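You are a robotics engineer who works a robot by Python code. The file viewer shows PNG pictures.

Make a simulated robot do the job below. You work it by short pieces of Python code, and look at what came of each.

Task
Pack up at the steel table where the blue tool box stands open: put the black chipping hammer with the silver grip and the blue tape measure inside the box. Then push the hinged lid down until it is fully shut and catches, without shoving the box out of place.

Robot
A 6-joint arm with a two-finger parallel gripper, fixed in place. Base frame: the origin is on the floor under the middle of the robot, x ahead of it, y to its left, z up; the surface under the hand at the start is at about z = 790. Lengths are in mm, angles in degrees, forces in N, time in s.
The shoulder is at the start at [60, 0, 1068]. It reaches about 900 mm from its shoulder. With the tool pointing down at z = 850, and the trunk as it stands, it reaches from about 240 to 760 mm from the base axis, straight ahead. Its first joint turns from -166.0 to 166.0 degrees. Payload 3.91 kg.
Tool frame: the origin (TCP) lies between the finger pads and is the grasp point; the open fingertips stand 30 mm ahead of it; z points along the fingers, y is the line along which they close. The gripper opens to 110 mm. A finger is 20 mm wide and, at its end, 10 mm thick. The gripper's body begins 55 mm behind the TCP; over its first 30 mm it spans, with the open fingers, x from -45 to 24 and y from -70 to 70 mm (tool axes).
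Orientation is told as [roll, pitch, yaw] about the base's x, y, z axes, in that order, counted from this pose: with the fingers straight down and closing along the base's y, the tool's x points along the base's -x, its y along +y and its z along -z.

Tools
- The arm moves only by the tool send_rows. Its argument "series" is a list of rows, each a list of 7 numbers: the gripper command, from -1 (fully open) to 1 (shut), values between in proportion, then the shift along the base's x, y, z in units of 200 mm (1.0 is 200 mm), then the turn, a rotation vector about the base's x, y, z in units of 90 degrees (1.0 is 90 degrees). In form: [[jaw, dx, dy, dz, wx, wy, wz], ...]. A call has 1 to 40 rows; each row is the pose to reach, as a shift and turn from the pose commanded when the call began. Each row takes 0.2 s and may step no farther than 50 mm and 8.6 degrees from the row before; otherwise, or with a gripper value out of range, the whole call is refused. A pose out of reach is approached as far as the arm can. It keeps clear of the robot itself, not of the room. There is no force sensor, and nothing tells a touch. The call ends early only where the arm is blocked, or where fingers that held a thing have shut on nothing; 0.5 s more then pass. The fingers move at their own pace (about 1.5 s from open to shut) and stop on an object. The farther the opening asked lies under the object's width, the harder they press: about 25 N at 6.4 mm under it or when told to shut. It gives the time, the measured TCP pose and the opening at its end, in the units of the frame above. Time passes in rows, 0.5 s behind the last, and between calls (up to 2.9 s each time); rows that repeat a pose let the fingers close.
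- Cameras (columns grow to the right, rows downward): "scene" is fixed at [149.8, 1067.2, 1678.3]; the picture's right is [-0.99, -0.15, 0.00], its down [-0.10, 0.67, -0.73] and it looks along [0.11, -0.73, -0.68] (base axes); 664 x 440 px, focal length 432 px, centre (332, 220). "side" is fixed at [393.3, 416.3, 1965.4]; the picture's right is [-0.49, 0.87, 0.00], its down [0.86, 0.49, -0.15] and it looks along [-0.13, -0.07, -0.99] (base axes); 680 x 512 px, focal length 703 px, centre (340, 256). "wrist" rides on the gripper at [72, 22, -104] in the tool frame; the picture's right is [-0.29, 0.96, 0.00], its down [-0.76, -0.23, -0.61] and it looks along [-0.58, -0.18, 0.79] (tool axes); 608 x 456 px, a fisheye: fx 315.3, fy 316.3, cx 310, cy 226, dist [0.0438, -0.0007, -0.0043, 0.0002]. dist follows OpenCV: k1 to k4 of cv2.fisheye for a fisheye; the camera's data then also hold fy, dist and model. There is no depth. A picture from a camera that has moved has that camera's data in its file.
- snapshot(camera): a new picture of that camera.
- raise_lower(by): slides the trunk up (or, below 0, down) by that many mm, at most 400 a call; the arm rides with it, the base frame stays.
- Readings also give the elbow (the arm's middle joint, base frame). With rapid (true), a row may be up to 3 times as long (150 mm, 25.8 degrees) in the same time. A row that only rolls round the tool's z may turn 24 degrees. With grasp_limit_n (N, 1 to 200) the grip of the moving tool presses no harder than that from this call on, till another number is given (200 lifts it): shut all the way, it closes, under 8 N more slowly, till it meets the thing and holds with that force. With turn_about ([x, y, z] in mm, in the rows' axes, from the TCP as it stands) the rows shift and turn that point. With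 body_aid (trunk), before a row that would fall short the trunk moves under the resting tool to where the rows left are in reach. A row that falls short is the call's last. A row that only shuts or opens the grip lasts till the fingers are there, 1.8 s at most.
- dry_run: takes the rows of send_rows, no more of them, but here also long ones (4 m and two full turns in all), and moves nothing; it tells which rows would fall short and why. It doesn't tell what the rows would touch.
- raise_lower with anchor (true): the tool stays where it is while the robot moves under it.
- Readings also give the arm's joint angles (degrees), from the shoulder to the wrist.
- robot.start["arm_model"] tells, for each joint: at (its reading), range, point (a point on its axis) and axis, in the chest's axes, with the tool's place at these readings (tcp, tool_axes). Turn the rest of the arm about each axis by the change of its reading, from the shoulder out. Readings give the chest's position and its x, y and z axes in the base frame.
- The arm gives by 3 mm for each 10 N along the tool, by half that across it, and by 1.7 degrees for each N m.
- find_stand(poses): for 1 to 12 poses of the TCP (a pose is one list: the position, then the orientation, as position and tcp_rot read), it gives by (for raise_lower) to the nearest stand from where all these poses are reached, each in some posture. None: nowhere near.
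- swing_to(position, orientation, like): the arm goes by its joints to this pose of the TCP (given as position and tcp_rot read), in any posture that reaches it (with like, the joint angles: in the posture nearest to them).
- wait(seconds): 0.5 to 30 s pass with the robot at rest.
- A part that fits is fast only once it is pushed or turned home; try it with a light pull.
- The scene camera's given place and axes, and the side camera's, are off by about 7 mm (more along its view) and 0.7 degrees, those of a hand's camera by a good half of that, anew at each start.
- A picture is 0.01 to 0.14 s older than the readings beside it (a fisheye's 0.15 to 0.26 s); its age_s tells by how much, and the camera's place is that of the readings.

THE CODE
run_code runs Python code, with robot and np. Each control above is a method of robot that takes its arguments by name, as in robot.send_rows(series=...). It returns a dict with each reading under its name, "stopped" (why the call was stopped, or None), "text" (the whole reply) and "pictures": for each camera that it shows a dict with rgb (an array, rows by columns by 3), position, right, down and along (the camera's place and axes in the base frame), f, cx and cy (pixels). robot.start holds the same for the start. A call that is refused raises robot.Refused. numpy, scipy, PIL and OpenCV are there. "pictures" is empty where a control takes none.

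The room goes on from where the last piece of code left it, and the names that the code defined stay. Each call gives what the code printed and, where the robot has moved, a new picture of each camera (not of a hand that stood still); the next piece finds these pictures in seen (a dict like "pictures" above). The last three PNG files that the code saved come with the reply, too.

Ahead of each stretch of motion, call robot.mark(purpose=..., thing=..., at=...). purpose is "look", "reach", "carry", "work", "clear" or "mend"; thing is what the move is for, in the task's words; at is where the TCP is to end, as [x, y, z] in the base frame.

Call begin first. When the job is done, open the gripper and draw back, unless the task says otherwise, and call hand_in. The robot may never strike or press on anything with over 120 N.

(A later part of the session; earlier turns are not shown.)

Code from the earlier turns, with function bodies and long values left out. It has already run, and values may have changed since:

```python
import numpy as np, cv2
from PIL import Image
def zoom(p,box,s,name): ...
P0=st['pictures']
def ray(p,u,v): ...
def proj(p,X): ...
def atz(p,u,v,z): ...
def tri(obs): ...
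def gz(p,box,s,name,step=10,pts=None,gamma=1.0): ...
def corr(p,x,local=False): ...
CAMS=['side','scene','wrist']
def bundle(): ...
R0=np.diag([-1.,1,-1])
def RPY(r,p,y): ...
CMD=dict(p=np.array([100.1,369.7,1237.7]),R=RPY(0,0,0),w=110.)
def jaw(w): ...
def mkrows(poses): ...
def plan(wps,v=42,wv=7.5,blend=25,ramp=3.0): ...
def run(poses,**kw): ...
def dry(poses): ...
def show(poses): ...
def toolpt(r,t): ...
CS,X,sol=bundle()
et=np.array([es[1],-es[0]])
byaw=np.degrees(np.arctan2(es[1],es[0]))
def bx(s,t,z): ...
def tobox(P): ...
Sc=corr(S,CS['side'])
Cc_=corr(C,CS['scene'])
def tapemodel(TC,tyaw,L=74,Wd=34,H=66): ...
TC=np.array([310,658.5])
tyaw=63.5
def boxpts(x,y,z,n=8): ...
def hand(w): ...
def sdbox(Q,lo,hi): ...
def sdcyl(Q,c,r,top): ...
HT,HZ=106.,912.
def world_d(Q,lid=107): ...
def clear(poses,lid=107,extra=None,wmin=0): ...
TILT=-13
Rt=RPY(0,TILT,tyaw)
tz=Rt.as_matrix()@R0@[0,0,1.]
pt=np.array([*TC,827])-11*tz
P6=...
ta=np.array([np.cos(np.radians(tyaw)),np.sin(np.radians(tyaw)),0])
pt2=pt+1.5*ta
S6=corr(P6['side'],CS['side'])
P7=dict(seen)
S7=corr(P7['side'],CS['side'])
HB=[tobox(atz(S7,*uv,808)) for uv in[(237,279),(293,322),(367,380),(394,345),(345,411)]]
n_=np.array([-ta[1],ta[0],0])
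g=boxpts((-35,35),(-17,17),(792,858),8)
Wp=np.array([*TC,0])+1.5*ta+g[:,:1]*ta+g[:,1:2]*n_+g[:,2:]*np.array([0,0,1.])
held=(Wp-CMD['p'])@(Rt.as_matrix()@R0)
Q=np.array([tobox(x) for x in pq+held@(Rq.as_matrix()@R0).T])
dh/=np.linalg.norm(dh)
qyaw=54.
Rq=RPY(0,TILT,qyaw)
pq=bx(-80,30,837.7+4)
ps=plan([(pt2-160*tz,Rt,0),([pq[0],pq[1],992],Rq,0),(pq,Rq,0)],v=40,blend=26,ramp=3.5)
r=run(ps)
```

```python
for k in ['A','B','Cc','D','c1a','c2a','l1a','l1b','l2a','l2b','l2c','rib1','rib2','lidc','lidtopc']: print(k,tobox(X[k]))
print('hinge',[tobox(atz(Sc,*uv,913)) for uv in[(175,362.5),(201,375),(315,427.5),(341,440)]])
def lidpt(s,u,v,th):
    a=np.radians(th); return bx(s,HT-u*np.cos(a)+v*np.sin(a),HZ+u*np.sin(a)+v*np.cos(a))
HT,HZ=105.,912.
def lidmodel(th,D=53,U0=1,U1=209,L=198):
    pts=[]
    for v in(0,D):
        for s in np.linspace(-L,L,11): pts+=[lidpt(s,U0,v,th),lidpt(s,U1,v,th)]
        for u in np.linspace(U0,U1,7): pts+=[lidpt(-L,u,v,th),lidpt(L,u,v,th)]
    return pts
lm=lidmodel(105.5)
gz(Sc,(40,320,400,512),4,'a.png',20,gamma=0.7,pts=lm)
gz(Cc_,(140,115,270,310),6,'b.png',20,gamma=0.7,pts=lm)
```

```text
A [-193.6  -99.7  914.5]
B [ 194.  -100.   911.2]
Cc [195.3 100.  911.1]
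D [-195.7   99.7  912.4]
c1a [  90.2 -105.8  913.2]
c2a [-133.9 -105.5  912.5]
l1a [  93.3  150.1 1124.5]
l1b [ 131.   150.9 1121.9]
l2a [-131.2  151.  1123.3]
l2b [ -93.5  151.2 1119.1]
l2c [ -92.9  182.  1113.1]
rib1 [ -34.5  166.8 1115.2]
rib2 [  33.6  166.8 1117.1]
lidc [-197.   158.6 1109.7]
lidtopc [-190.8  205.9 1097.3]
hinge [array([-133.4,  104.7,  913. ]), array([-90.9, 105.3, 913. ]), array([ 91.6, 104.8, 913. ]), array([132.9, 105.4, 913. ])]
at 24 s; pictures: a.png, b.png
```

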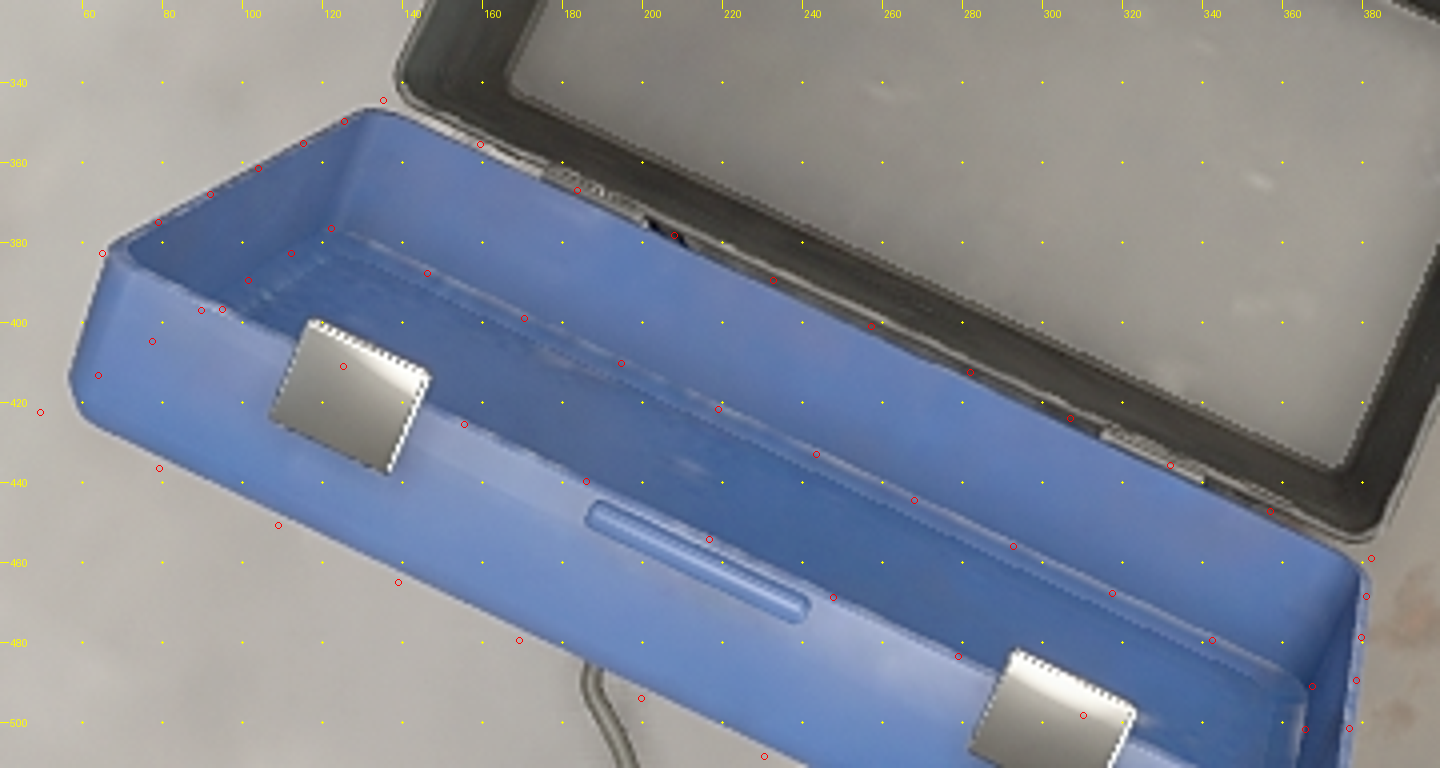

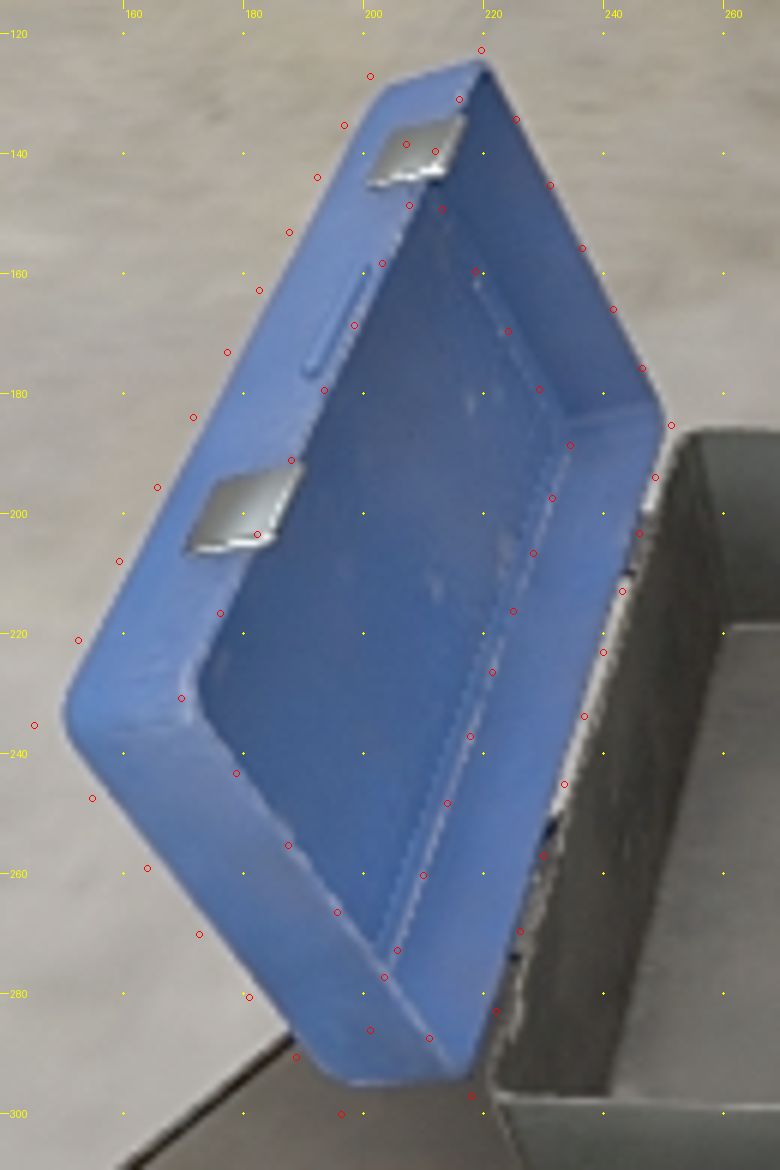

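```python
lyaw=byaw-90
def tip_pose(tip,roll,w=0):
    R=RPY(roll,0,lyaw); return (np.array(tip)-R.as_matrix()@R0@[0,0,30.],R,w)
def lid_pose(th,dv=0):
    roll=float(np.interp(th,[25,100],[0,25]))
    tip=lidpt(0,185,54+dv,th)+np.array([*(10*et),0]); return tip_pose(tip,roll)
w0=CMD['w']; CMD['w']=54.
ps=plan([(pq+[0,0,125],Rq,54),tip_pose(bx(-35,95,1152),22),tip_pose(bx(0,234,1146),25),tip_pose(bx(0,234,1077),25)],v=42,blend=20,ramp=2.5)
CMD['w']=w0
clear(ps,lid=105.5)
arc=[lid_pose(th) for th in np.linspace(105,0,12)]
show(arc)
dry(ps+arc)
```

```text
[426.7 249.9 846.7] [  0. -13.  54.] 54 [(16, 'body', 'rear'), (16, 'cam', 'front'), (18, 'body', 'lid')]
[426.7 249.9 873.3] [  0. -13.  54.] 54 [(21, 'body', 'lid'), (24, 'body', 'rear'), (24, 'fing', 'rear')]
[426.7 249.9 914. ] [  0. -13.  54.] 54 [(24, 'fing', 'rear'), (27, 'fing', 'lid'), (32, 'body', 'lid')]
[427.5 250.4 955.2] [  0.3 -13.   53.3] 53 [(30, 'fing', 'rear'), (31, 'fing', 'lid'), (42, 'body', 'lid')]
[434.5 254.9 993.3] [  3.3 -12.5  47.6] 47 [(38, 'fing', 'lid'), (45, 'body', 'lid'), (56, 'fing', 'rear')]
[ 443.1  260.4 1023.6] [  6.9 -11.5  40.4] 40 [(42, 'fing', 'lid'), (45, 'body', 'lid'), (57, 'wrist', 'lid')]
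[ 451.8  266.  1053.6] [ 10.4 -10.   33.4] 32 [(45, 'fing', 'lid'), (46, 'body', 'lid'), (57, 'wrist', 'lid')]
[ 460.5  271.6 1083.7] [13.6 -8.2 26.5] 24 [(47, 'body', 'lid'), (49, 'fing', 'lid'), (68, 'wrist', 'lid')]
[ 469.2  277.2 1113.7] [16.5 -6.  19.7] 17 [(51, 'fing', 'lid'), (53, 'body', 'lid'), (87, 'wrist', 'lid')]
[ 477.9  282.8 1143.8] [19.2 -3.4 13.1] 9 [(54, 'fing', 'lid'), (68, 'body', 'lid'), (109, 'wrist', 'lid')]
[ 493.1  290.6 1173. ] [21.7 -0.6  6.7] 2 [(48, 'fing', 'lid'), (85, 'body', 'lid'), (131, 'wrist', 'lid')]
[ 531.2  304.2 1177.7] [22.9 -0.   5.4] 0 [(23, 'fing', 'lid'), (81, 'body', 'lid'), (133, 'wrist', 'lid')]
[ 570.2  317.6 1175.8] [23.8 -0.   5.3] 0 [(23, 'fing', 'lid'), (78, 'body', 'lid'), (130, 'wrist', 'lid')]
[ 608.8  330.8 1170.6] [24.7 -0.   5.3] 0 [(29, 'fing', 'lid'), (80, 'body', 'lid'), (125, 'wrist', 'lid')]
[ 623.3  335.8 1135.8] [25.  -0.   5.3] 0 [(7, 'fing', 'lid'), (50, 'body', 'lid'), (95, 'wrist', 'lid')]
[ 623.5  335.9 1109.2] [25.  -0.   5.3] 0 [(6, 'fing', 'lid'), (24, 'body', 'lid'), (69, 'wrist', 'lid')]
[ 623.6  335.9 1104.2] [25.   0.   5.3] 0 [(6, 'fing', 'lid'), (19, 'body', 'lid'), (64, 'wrist', 'lid')]
[ 604.7  334.1 1103.9] [25.   0.   5.3] 0
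[ 576.   332.2 1118.5] [23.5  0.   5.3] 0
[ 545.3  330.9 1128.5] [20.3  0.   5.3] 0
[ 513.5  329.5 1133.2] [17.1  0.   5.3] 0
[ 481.5  328.1 1132.4] [13.9  0.   5.3] 0
[ 450.1  326.8 1126.3] [10.8  0.   5.3] 0
[ 420.1  325.6 1115. ] [7.6 0.  5.3] 0
[ 392.5  324.7 1098.7] [4.4 0.  5.3] 0
[ 368.   324.1 1078. ] [1.2 0.  5.3] 0
[ 347.4  322.8 1053.5] [0.  0.  5.3] 0
[ 331.2  321.3 1025.9] [0.  0.  5.3] 0
[319.7 320.2 996. ] [0.  0.  5.3] 0
29 rows; every row is in reach
at 24 s; pictures: scene, wrist, side
```

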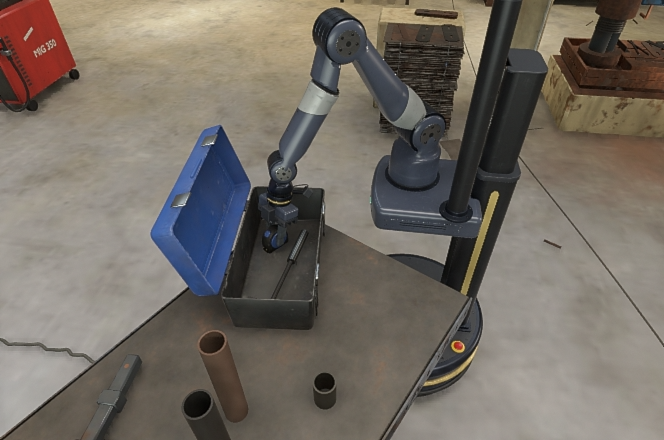

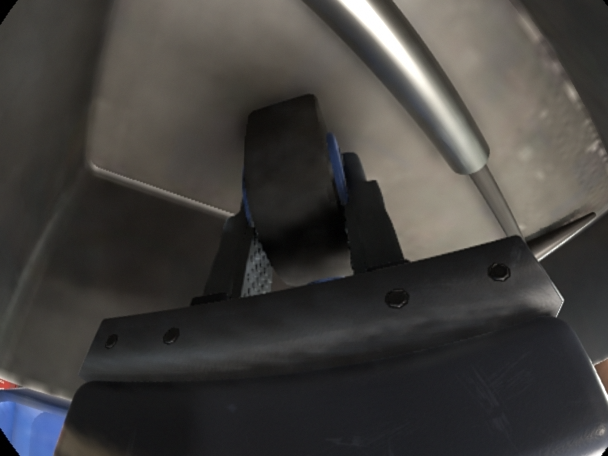

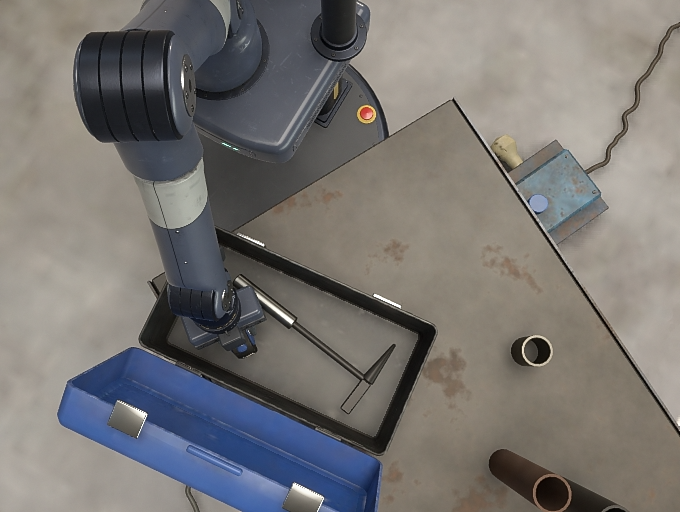

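```python
robot.mark(purpose="clear",thing="blue tape measure",at=[float(a) for a in pq+[0,0,125]])
r=run([(pq,Rq,54)])
behind=tip_pose(bx(0,236,1077),25)
ps=plan([(pq+[0,0,125],Rq,54),tip_pose(bx(-35,95,1152),22),tip_pose(bx(0,240,1146),25),behind],v=40,blend=20,ramp=3)
if r['grip_width']>48:
    robot.mark(purpose="reach",thing="hinged lid of the blue tool box",at=[float(a) for a in behind[0]])
    r=run(ps); r9=r
```

```text
time_s: 24.8
position: [426.7, 248.5, 842.0]
tcp_rot: [0.1, -13.0, 53.9]
grip_width: 53.6
joint angles: [-31.7, 46.2, 0.0, 101.0, 13.7, 21.3, -34.5]
elbow: [265.7, 126.1, 1342.2]
joints allow a turn about the tool's z of: [200.0, -140.0]
trunk travel left (down, up): [-508.0, 82.0]
chest position: [0.8, 1.7, 1066.8]
chest axes: [[1.0, 0.0, -0.0007], [0.0, 1.0, -0.0011], [0.0007, 0.0011, 1.0]]
stopped: None  cmd [426.7 249.9 841.7] [  0. -13.  54.]
time_s: 28.7
position: [628.0, 334.7, 1104.1]
tcp_rot: [24.9, 0.2, 5.3]
grip_width: 0.0
joint angles: [-23.3, 56.6, 0.0, 28.6, 23.7, 87.0, 18.3]
elbow: [325.5, 114.6, 1294.8]
joints allow a turn about the tool's z of: [150.0, -190.0]
trunk travel left (down, up): [-508.0, 82.0]
chest position: [1.3, 1.8, 1066.8]
chest axes: [[1.0, 0.0, -0.0011], [0.0, 1.0, -0.0011], [0.0011, 0.0011, 1.0]]
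stopped: None  cmd [ 625.5  336.1 1104.2] [25.   0.   5.3]
at 29 s; pictures: scene, wrist, side
```

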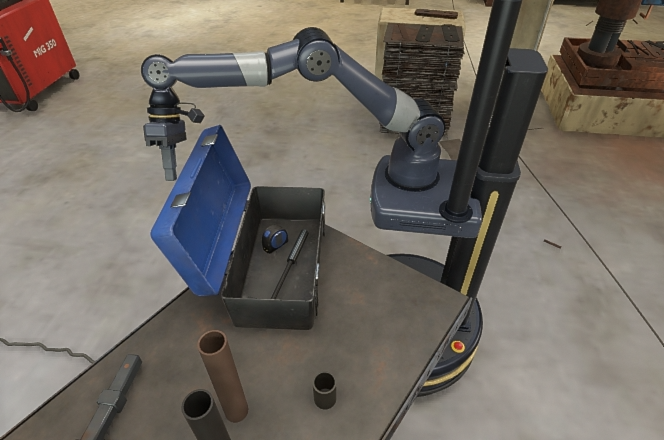

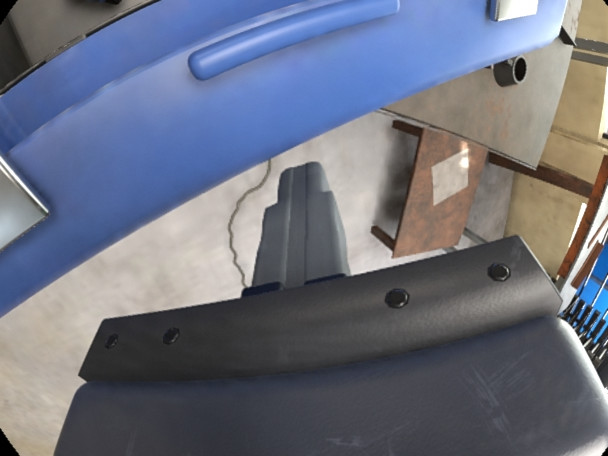

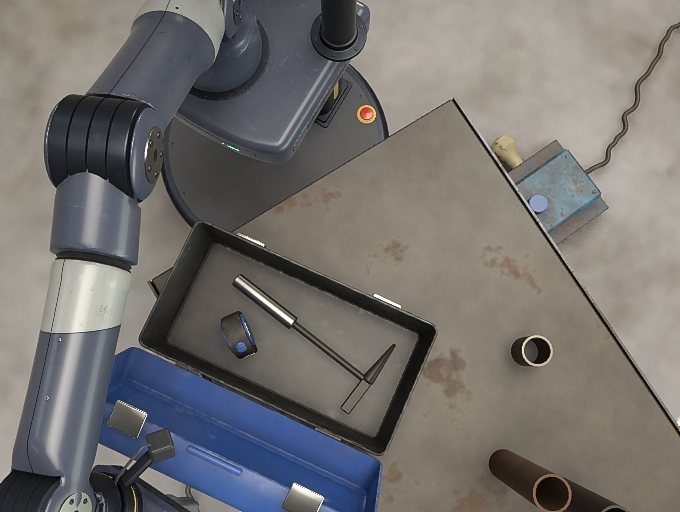

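```python
P9=dict(seen)
end=lid_pose(0)
robot.mark(purpose="work",thing="hinged lid of the blue tool box",at=[float(a) for a in end[0]])
ps=plan([lid_pose(th) for th in np.linspace(105,40,27)],v=18,blend=6,ramp=3)
print(len(ps))
r=run(ps); r10=r
```

```text
17
time_s: 32.4
position: [397.2, 323.2, 1102.6]
tcp_rot: [5.1, 0.1, 5.3]
grip_width: 0.0
joint angles: [-41.8, 26.0, 0.0, 76.2, 4.4, 74.9, 35.5]
elbow: [158.1, 89.1, 1404.7]
joints allow a turn about the tool's z of: [130.0, -200.0]
trunk travel left (down, up): [-508.0, 82.0]
chest position: [0.6, 1.8, 1066.8]
chest axes: [[1.0, 0.0, -0.0004], [0.0, 1.0, -0.0011], [0.0004, 0.0011, 1.0]]
stopped: None  cmd [ 397.6  324.9 1102.2] [5.  0.  5.3]
at 32 s; pictures: scene, wrist, side
```

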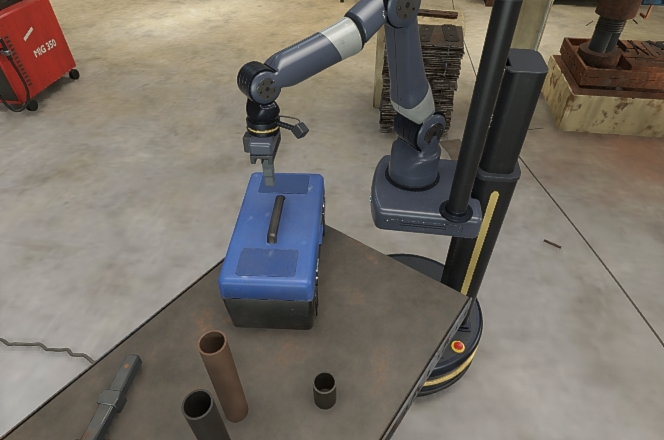

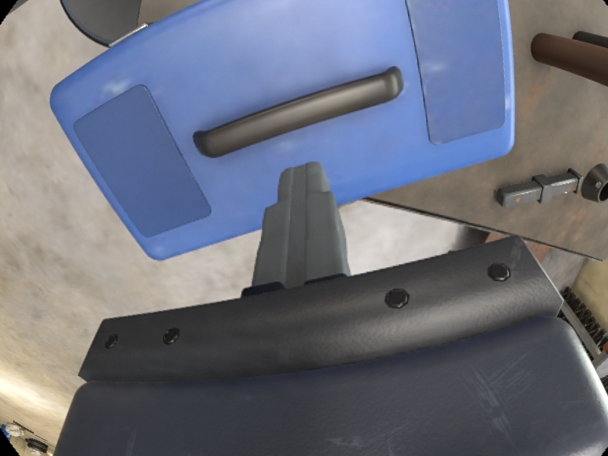

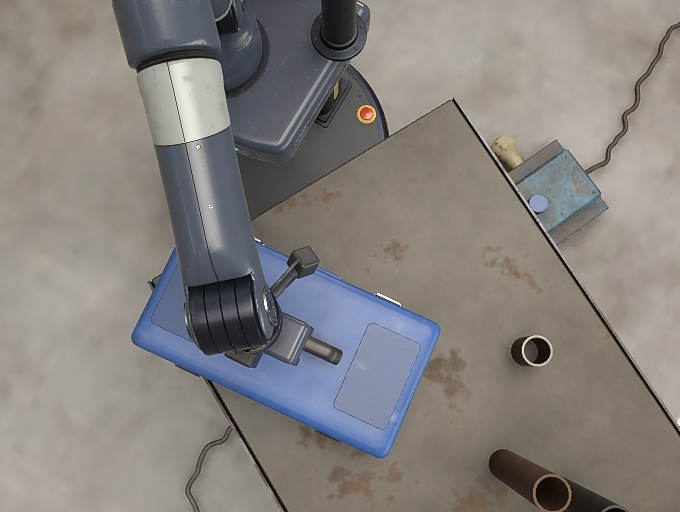

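```python
P10=dict(seen)
C10=corr(P10['scene'],CS['scene']); S10=corr(P10['side'],CS['side']); W10=corr(P10['wrist'],CS['wrist'])
gz(C10,(205,160,345,340),7,'a.png',10,gamma=0.7)
gz(S10,(290,260,460,470),6,'b.png',10,gamma=0.8)
gz(W10,(30,0,540,280),3,'c.png',20,gamma=0.9)
```

```text
at 32 s; pictures: a.png, b.png, c.png
```

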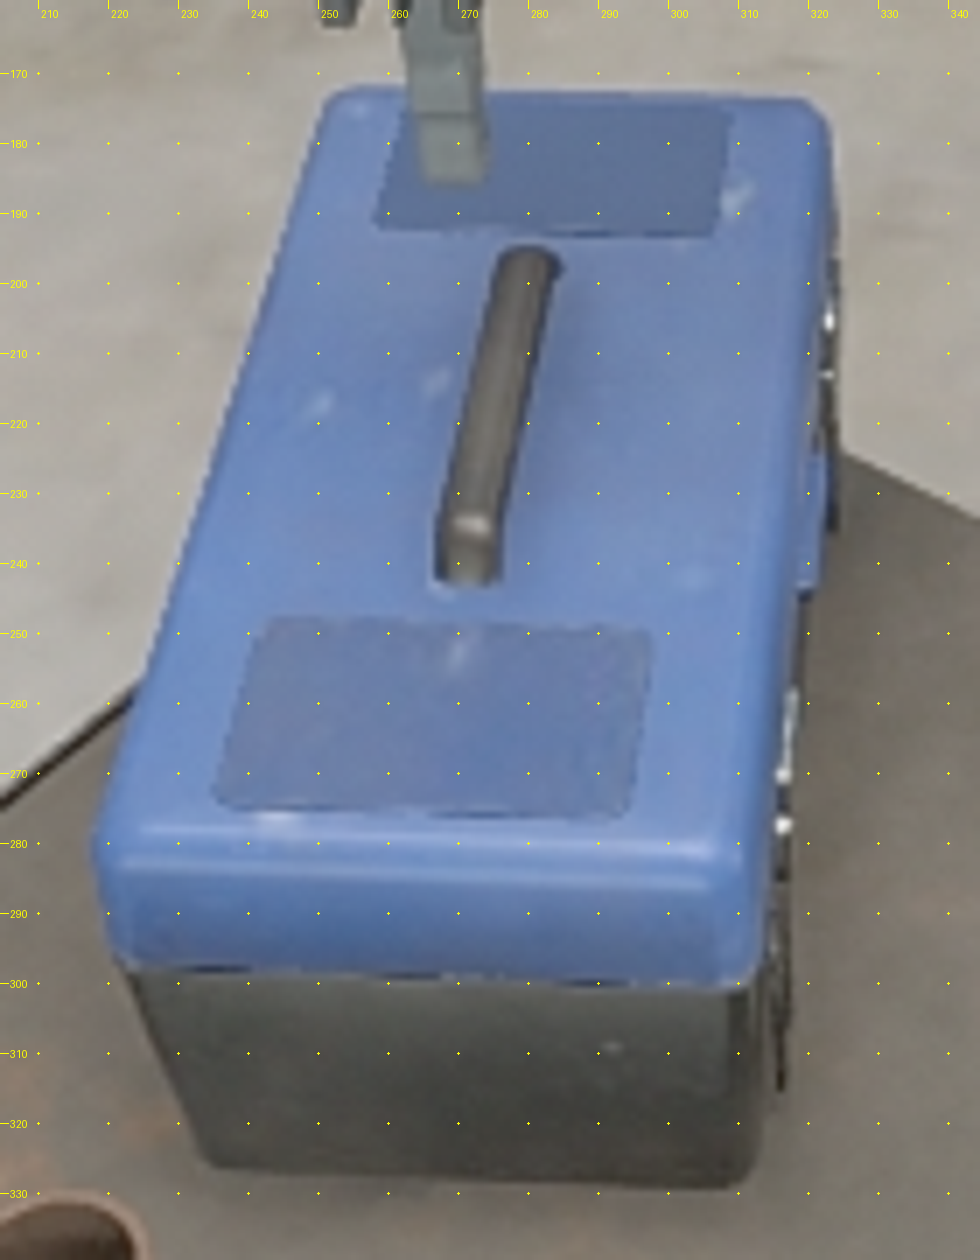

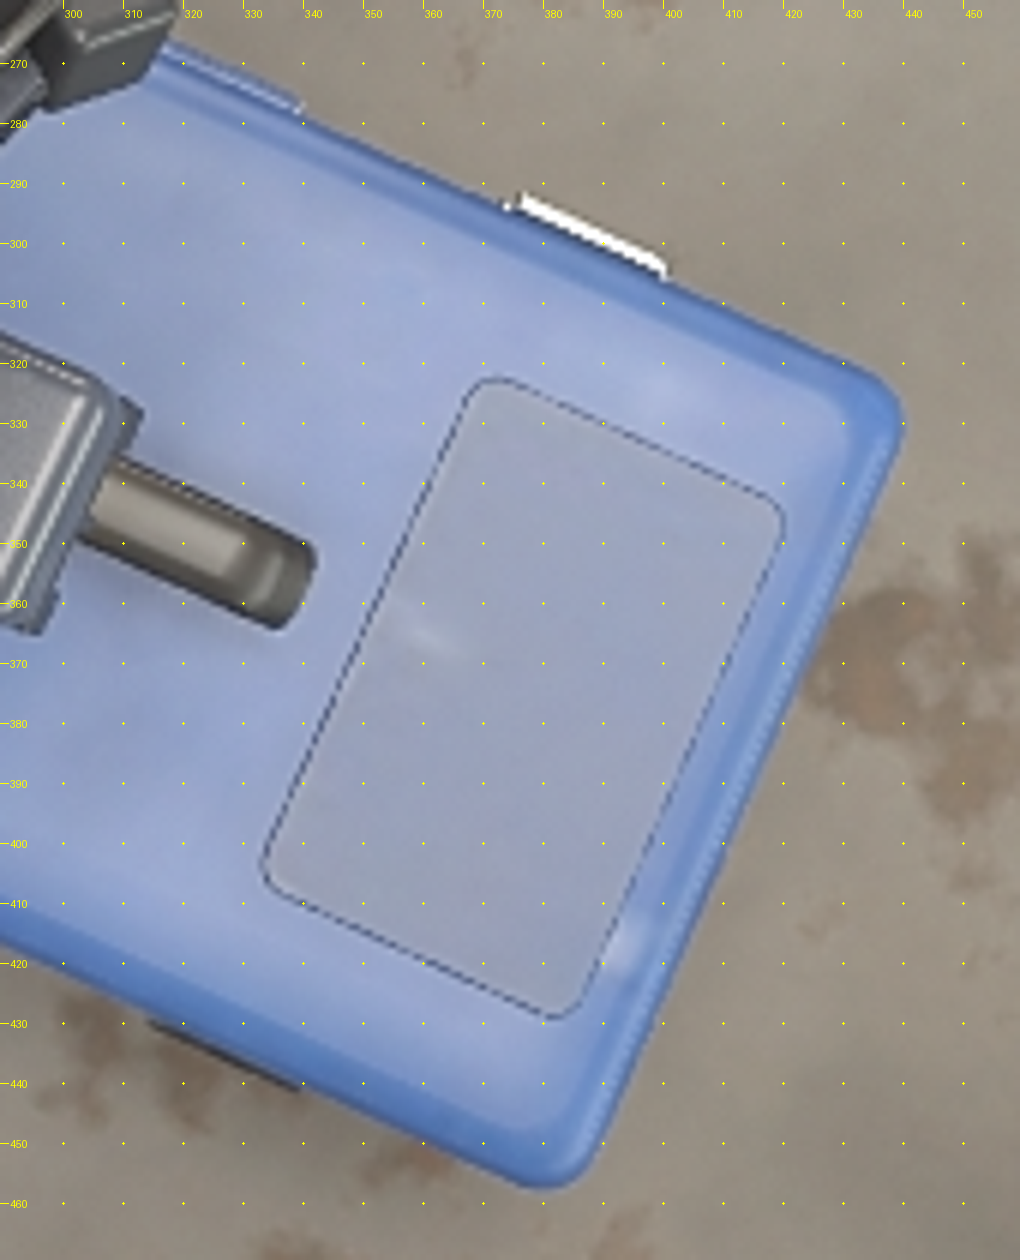

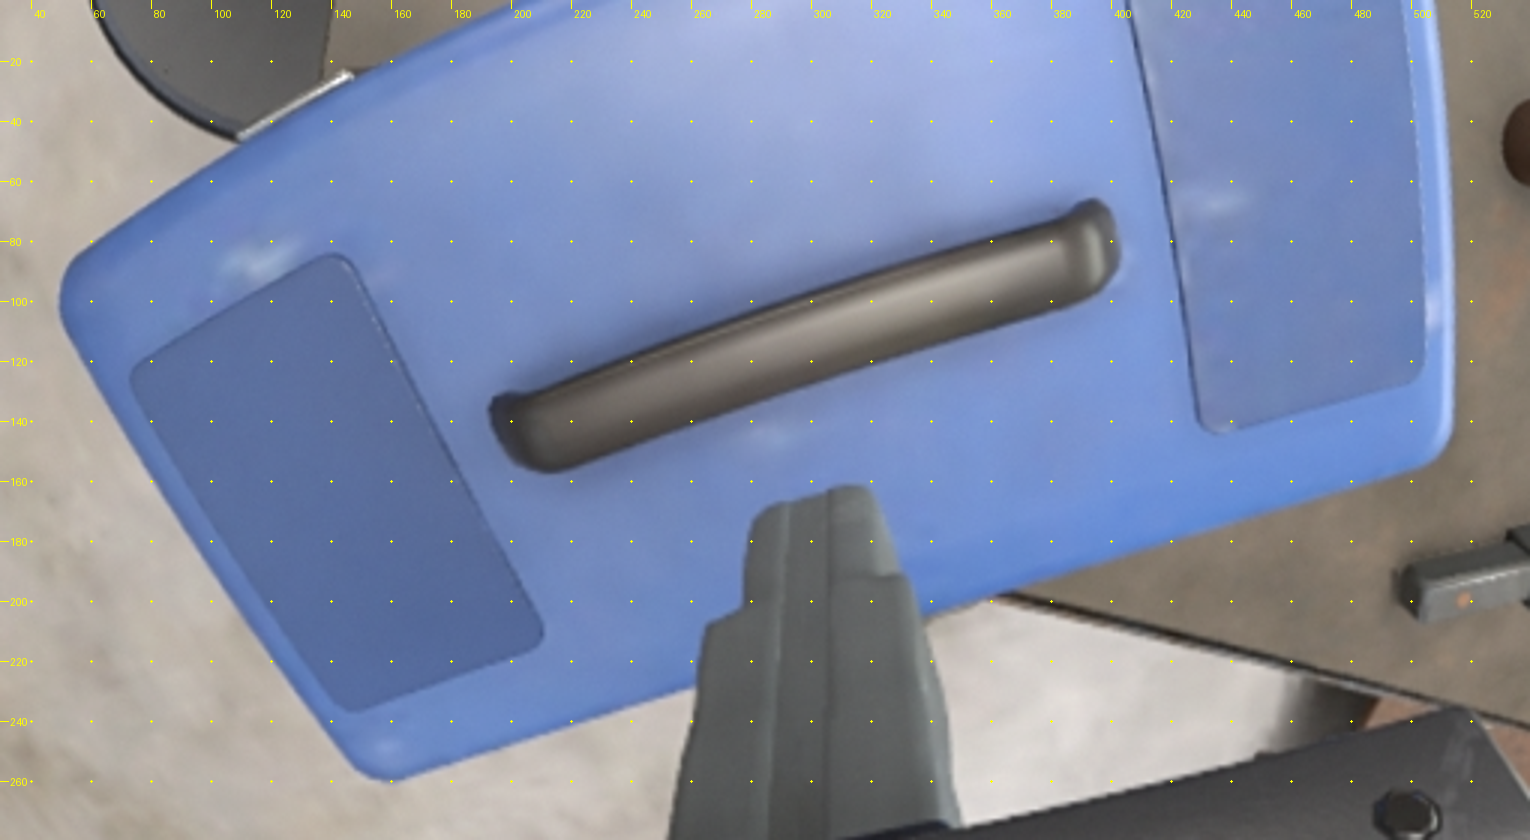

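```python
for n,o in {'near rear in':[(C10,241,248.2),(S10,333.7,407),(W10,430.5,142.5)],
 'near rear out':[(C10,235.7,274.5),(S10,384,428.5),(W10,503,125)],
 'near front in':[(C10,297,249.7),(S10,370,322.7)],
 'near front out':[(C10,293.3,276),(S10,419.7,344.3)],
 'far rear in':[(C10,258,192),(W10,210,214)],
 'far front in':[(C10,306.3,193.2),(W10,143.5,84.5)],
 'far front out':[(C10,309,175.7),(W10,73,123.5)],
 'spot':[(C10,266.8,213.8),(W10,286,144.5)],
 'handle end':[(C10,271.7,234),(S10,334.5,355.5),(W10,393,86)]}.items():
    P,e=tri(o); print(n,tobox(P),e)
```

```text
near rear in [103.3  64.  970.2] [1.8, 0.2, 2.0]
near rear out [178.4  62.3 970.3] [1.0, 0.8, 1.0]
near front in [101.8 -61.3 971.3] [0.1, 0.1]
near front out [177.  -62.  969.8] [0.5, 0.5]
far rear in [-100.7   63.5  970. ] [1.1, 1.1]
far front in [-100.4  -61.9  969.8] [1.9, 1.9]
far front out [-177.2  -62.6  968.5] [1.5, 1.5]
spot [-14.8  25.7 971.5] [0.2, 0.2]
handle end [ 73.9  -0.4 989.7] [1.3, 2.0, 1.2]
at 32 s; pictures: none, as the robot has not moved
```

```python
Rl=RPY(0,0,lyaw)
pz=bx(0,-70,988)
robot.mark(purpose="work",thing="hinged lid of the blue tool box",at=[float(a) for a in pz])
ps=plan([(bx(0,-70,1035),Rl,0),(bx(0,-70,1002),Rl,0)],v=28,blend=14,ramp=2)
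ps+=[(bx(0,-70,z),Rl,0) for z in (998.5,995,992,989.5,988)]
show(ps)
r=run(ps); r11=r
```

```text
[ 393.9  324.6 1099. ] [4.8 0.  5.3] 0
[ 377.4  323.6 1084.8] [3.7 0.  5.3] 0
[ 357.3  322.4 1067.4] [2.4 0.  5.3] 0
[ 337.3  321.2 1049.9] [1.1 0.  5.3] 0
[ 322.2  320.3 1028.4] [0.2 0.  5.3] 0
[ 319.8  320.2 1006.8] [0.  0.  5.3] 0
[ 319.7  320.2 1002. ] [0.  0.  5.3] 0
[319.7 320.2 998.5] [0.  0.  5.3] 0
[319.7 320.2 995. ] [0.  0.  5.3] 0
[319.7 320.2 992. ] [0.  0.  5.3] 0
[319.7 320.2 989.5] [0.  0.  5.3] 0
[319.7 320.2 988. ] [0.  0.  5.3] 0
time_s: 34.9
position: [319.4, 318.6, 999.3]
tcp_rot: [0.3, -0.1, 5.3]
grip_width: 0.0
joint angles: [-50.7, 27.2, 0.0, 94.4, 0.2, 58.2, 45.4]
elbow: [147.4, 104.0, 1405.6]
joints allow a turn about the tool's z of: [120.0, -210.0]
trunk travel left (down, up): [-508.0, 82.0]
chest position: [-1.6, 0.7, 1069.3]
chest axes: [[1.0, 0.0, 0.0007], [0.0, 1.0, -0.0002], [-0.0007, 0.0002, 1.0]]
stopped: None  cmd [319.7 320.2 988. ] [0.  0.  5.3]
at 35 s; pictures: scene, wrist, side
```

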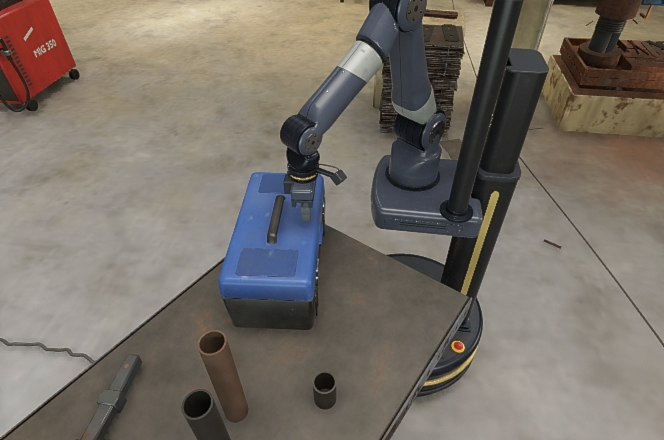

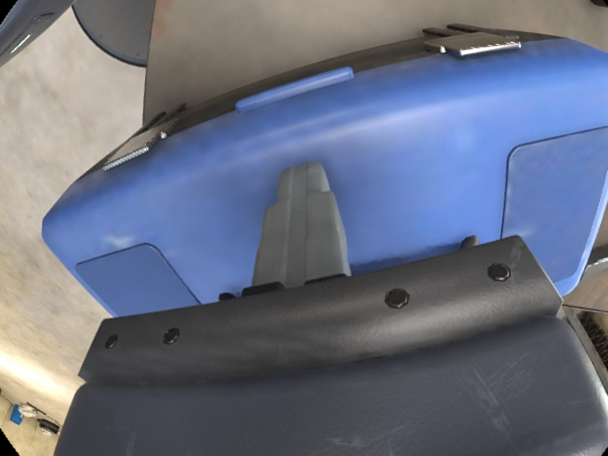

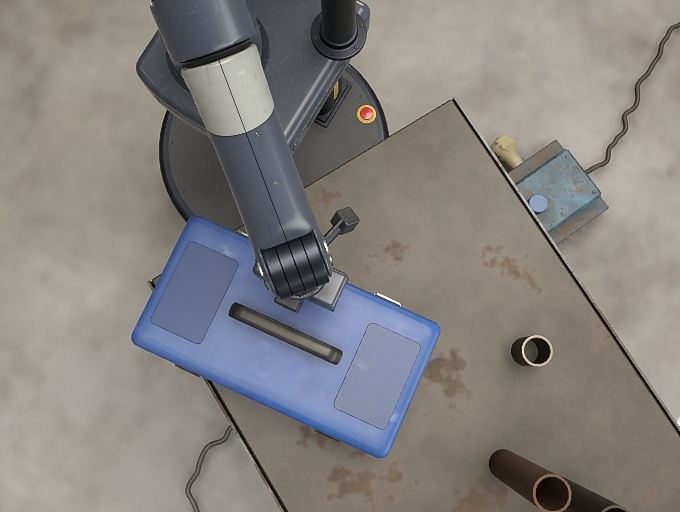

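```python
P11=dict(seen)
C11=corr(P11['scene'],CS['scene']); S11=corr(P11['side'],CS['side']); W11=corr(P11['wrist'],CS['wrist'])
def strip(ps_,box,s,name,gamma=0.7):
    ims=[Image.fromarray((255*(p['rgb']/255.)**gamma).astype(np.uint8)).crop(box) for p in ps_]
    ims=[i.resize((int(i.width*s),int(i.height*s)),Image.BICUBIC) for i in ims]
    o=Image.new('RGB',(ims[0].width,sum(i.height for i in ims)))
    for k,i in enumerate(ims): o.paste(i,(0,k*i.height))
    o.save(name)
strip([P9['scene'],P10['scene'],P11['scene']],(210,268,330,310),10,'a.png')
def toL(P,th):
    B=tobox(P); a=np.radians(th)
    return np.array([B[0],-(B[1]-HT)*np.cos(a)+(B[2]-HZ)*np.sin(a),(B[1]-HT)*np.sin(a)+(B[2]-HZ)*np.cos(a)])
for k in ['l1a','l1b','l2a','l2b','l2c','rib1','rib2']: print(k,toL(X[k],105.5))
gz(W11,(400,10,560,90),9,'b.png',10,gamma=0.7)
gz(W11,(80,90,260,190),8,'c.png',10,gamma=0.7)
def shift(a,b,box):
    A=cv2.cvtColor(a['rgb'],cv2.COLOR_RGB2GRAY)[box[1]:box[3],box[0]:box[2]].astype(np.float32);B=cv2.cvtColor(b['rgb'],cv2.COLOR_RGB2GRAY)[box[1]:box[3],box[0]:box[2]].astype(np.float32)
    M=np.eye(2,3,dtype=np.float32); cc,M=cv2.findTransformECC(A,B,M,cv2.MOTION_TRANSLATION,(3,200,1e-7),None,3); return round(cc,3),np.round(M[:,2],2).tolist()
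print('lid front',shift(P10['scene'],P11['scene'],(275,262,312,306)),'box base',shift(P0['scene'],P11['scene'],(225,308,320,336)))
```

```text
l1a [ 93.3 216.8 -13.4]
l1b [131.  214.5 -11.9]
l2a [-131.2  215.9  -12.1]
l2b [-93.5 212.  -10.8]
l2c [-92.9 214.3  20.4]
rib1 [-34.5 212.3   5.2]
rib2 [ 33.6 214.1   4.8]
lid front (0.996, [0.029999999329447746, -0.05000000074505806]) box base (0.963, [0.4000000059604645, -0.03999999910593033])
at 35 s; pictures: a.png, b.png, c.png
```

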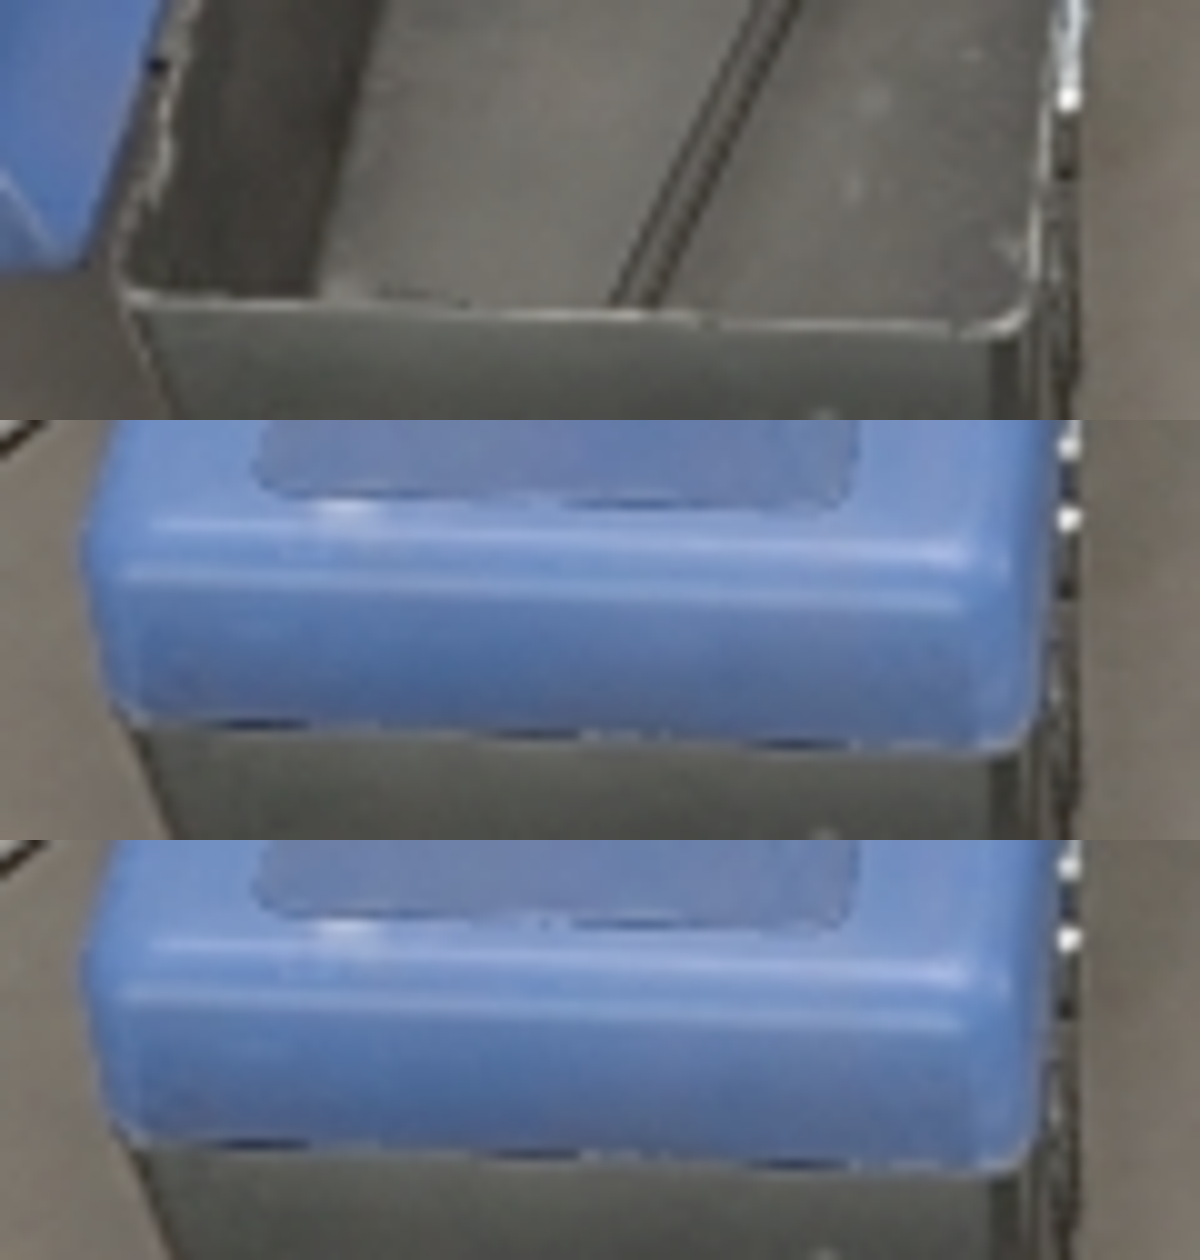

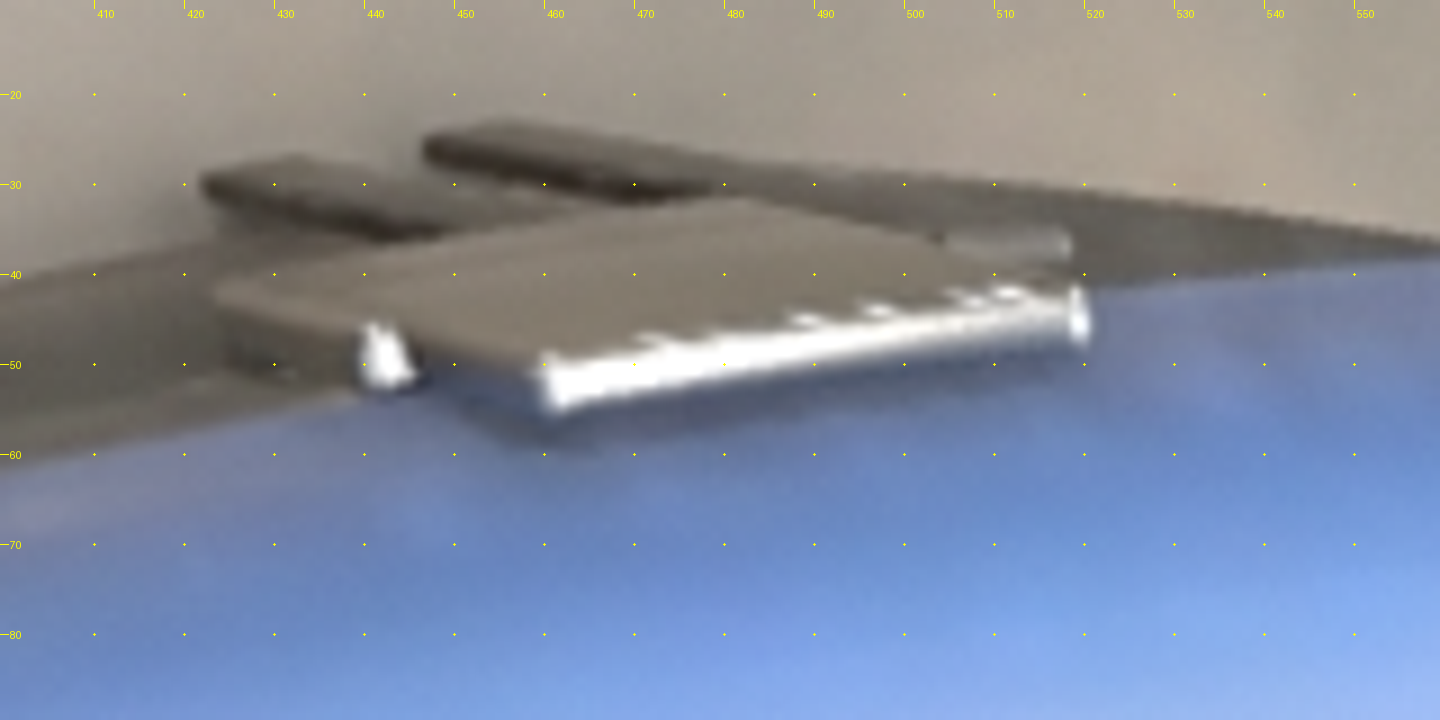

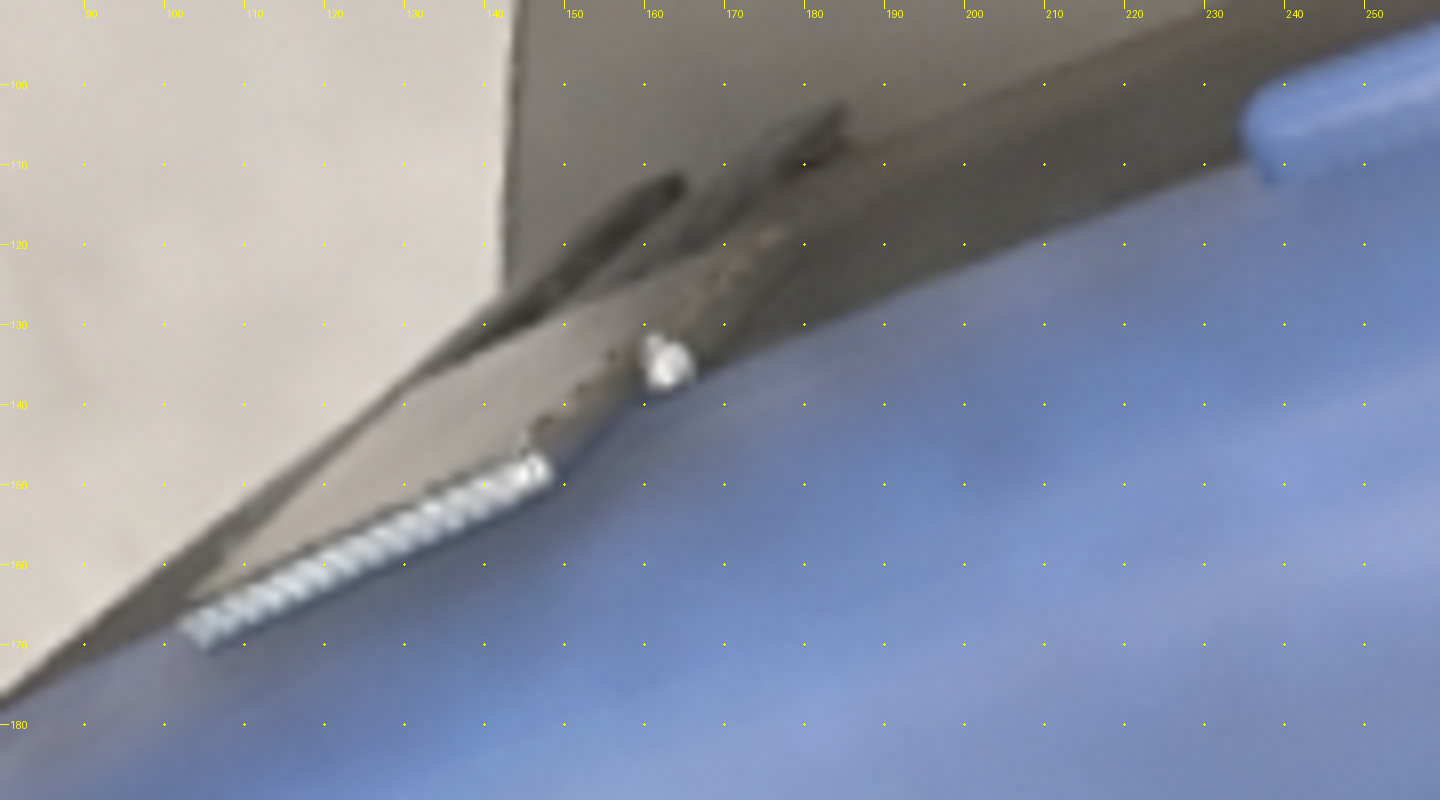

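```python
pe=bx(0,-120,1140)
robot.mark(purpose="clear",thing="hinged lid of the blue tool box",at=[float(a) for a in pe])
ps=plan([(bx(0,-70,1025),Rl,0),(pe,Rl,110)],v=24,blend=8,ramp=2.5)
ps=[(p,R,0 if p[2]<1012 else w) for p,R,w in ps]
r=run(ps)
Pf={c:robot.snapshot(camera=c)['pictures'][c] for c in CAMS}
print('lid front vs pressed',shift(P11['scene'],Pf['scene'],(275,262,312,306)),'box base vs start',shift(P0['scene'],Pf['scene'],(225,308,320,336)))
print('small pipe',shift(P0['scene'],Pf['scene'],(308,366,342,414)),'tall pipes',shift(P0['scene'],Pf['scene'],(175,330,255,438)))
strip([P9['scene'],P11['scene'],Pf['scene']],(210,268,330,335),7,'a.png')
```

```text
time_s: 38.0
position: [268.9, 315.0, 1141.7]
tcp_rot: [-0.1, 0.2, 5.2]
grip_width: 109.7
joint angles: [-56.3, 12.7, 0.0, 86.5, 0.1, 81.0, 51.0]
elbow: [88.8, 40.7, 1430.3]
joints allow a turn about the tool's z of: [120.0, -220.0]
trunk travel left (down, up): [-508.0, 82.0]
chest position: [-0.6, 1.0, 1069.4]
chest axes: [[1.0, 0.0, -0.0001], [0.0, 1.0, -0.001], [0.0001, 0.001, 1.0]]
stopped: None  cmd [ 269.9  315.5 1140. ] [0.  0.  5.3]
lid front vs pressed (0.998, [-0.09000000357627869, -0.019999999552965164]) box base vs start (0.959, [0.4000000059604645, -0.05000000074505806])
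small pipe (1.0, [-0.0, -0.0]) tall pipes (0.998, [0.009999999776482582, -0.019999999552965164])
at 38 s; pictures: scene, wrist, side, a.png
```

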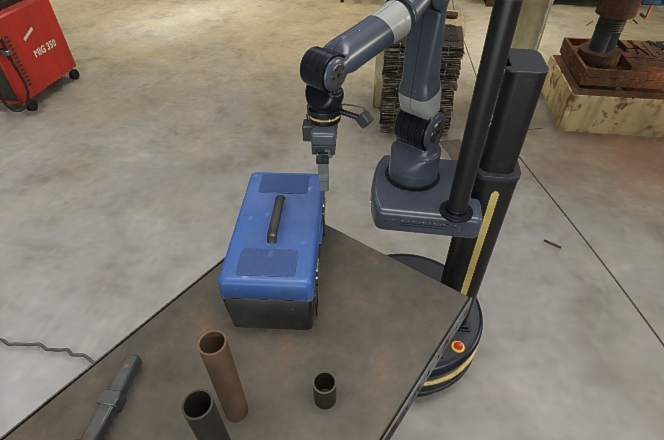

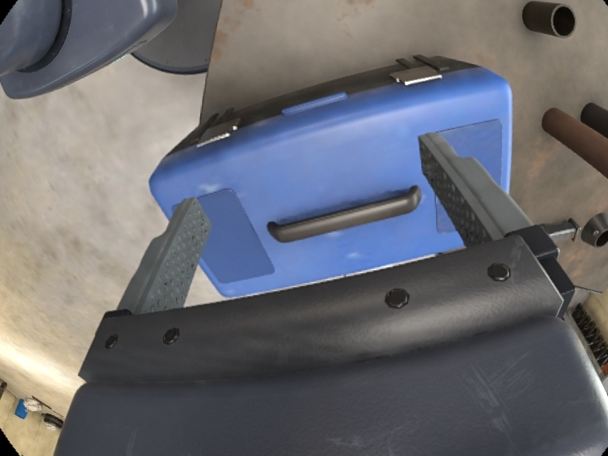

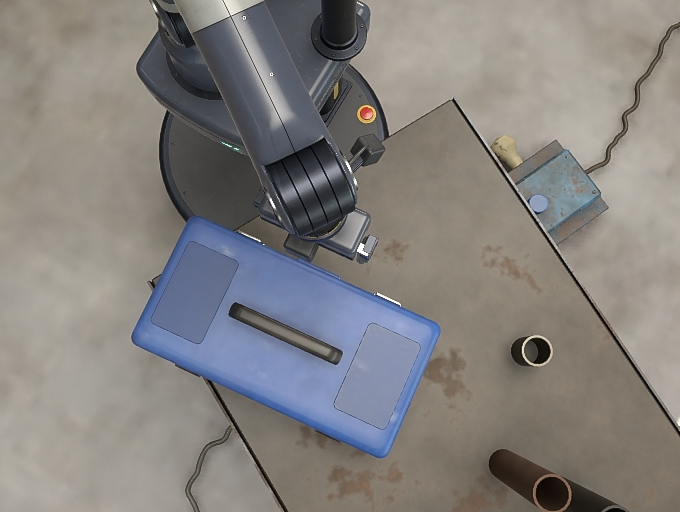

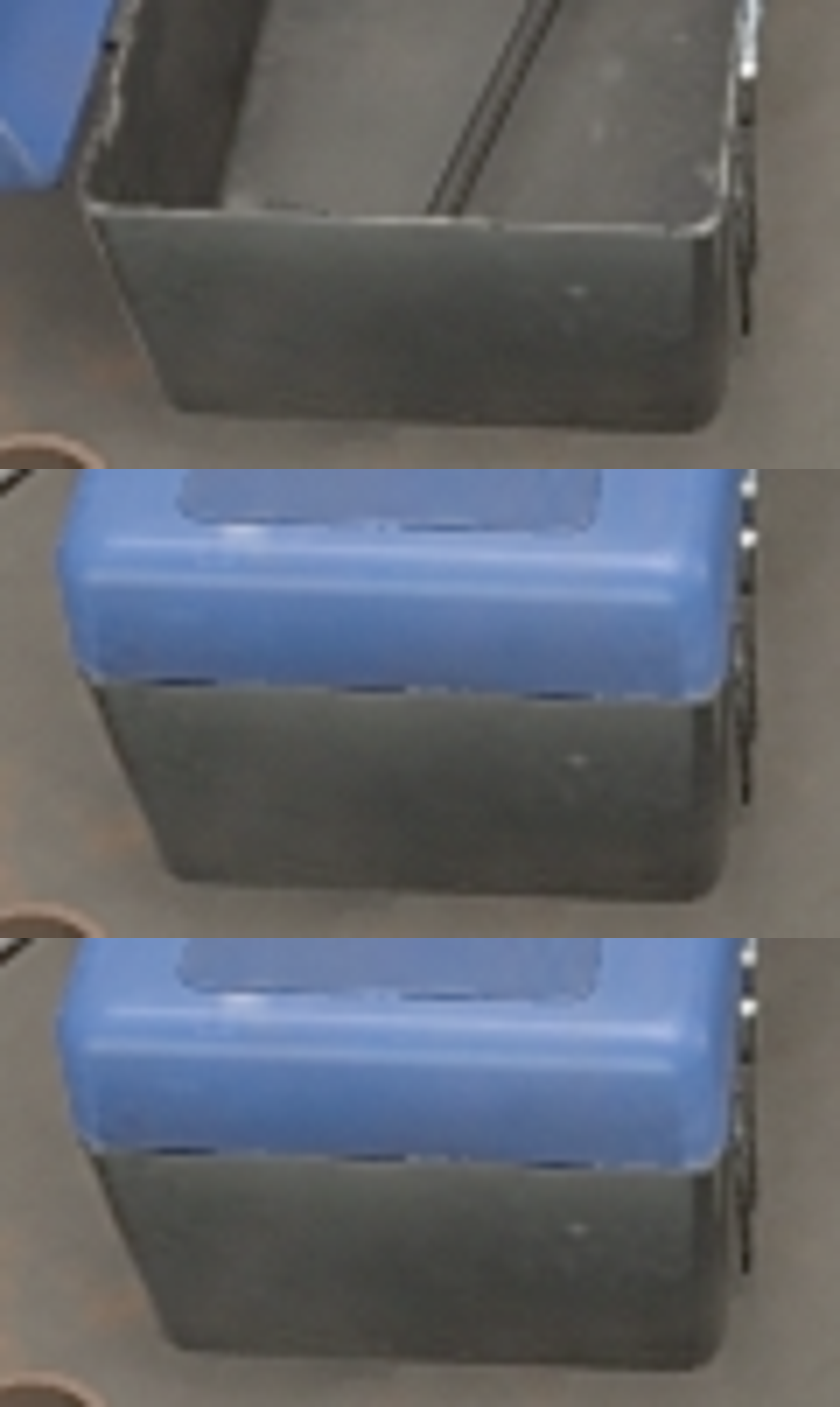

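Request:
hand_in()

```text
Handed in.
```

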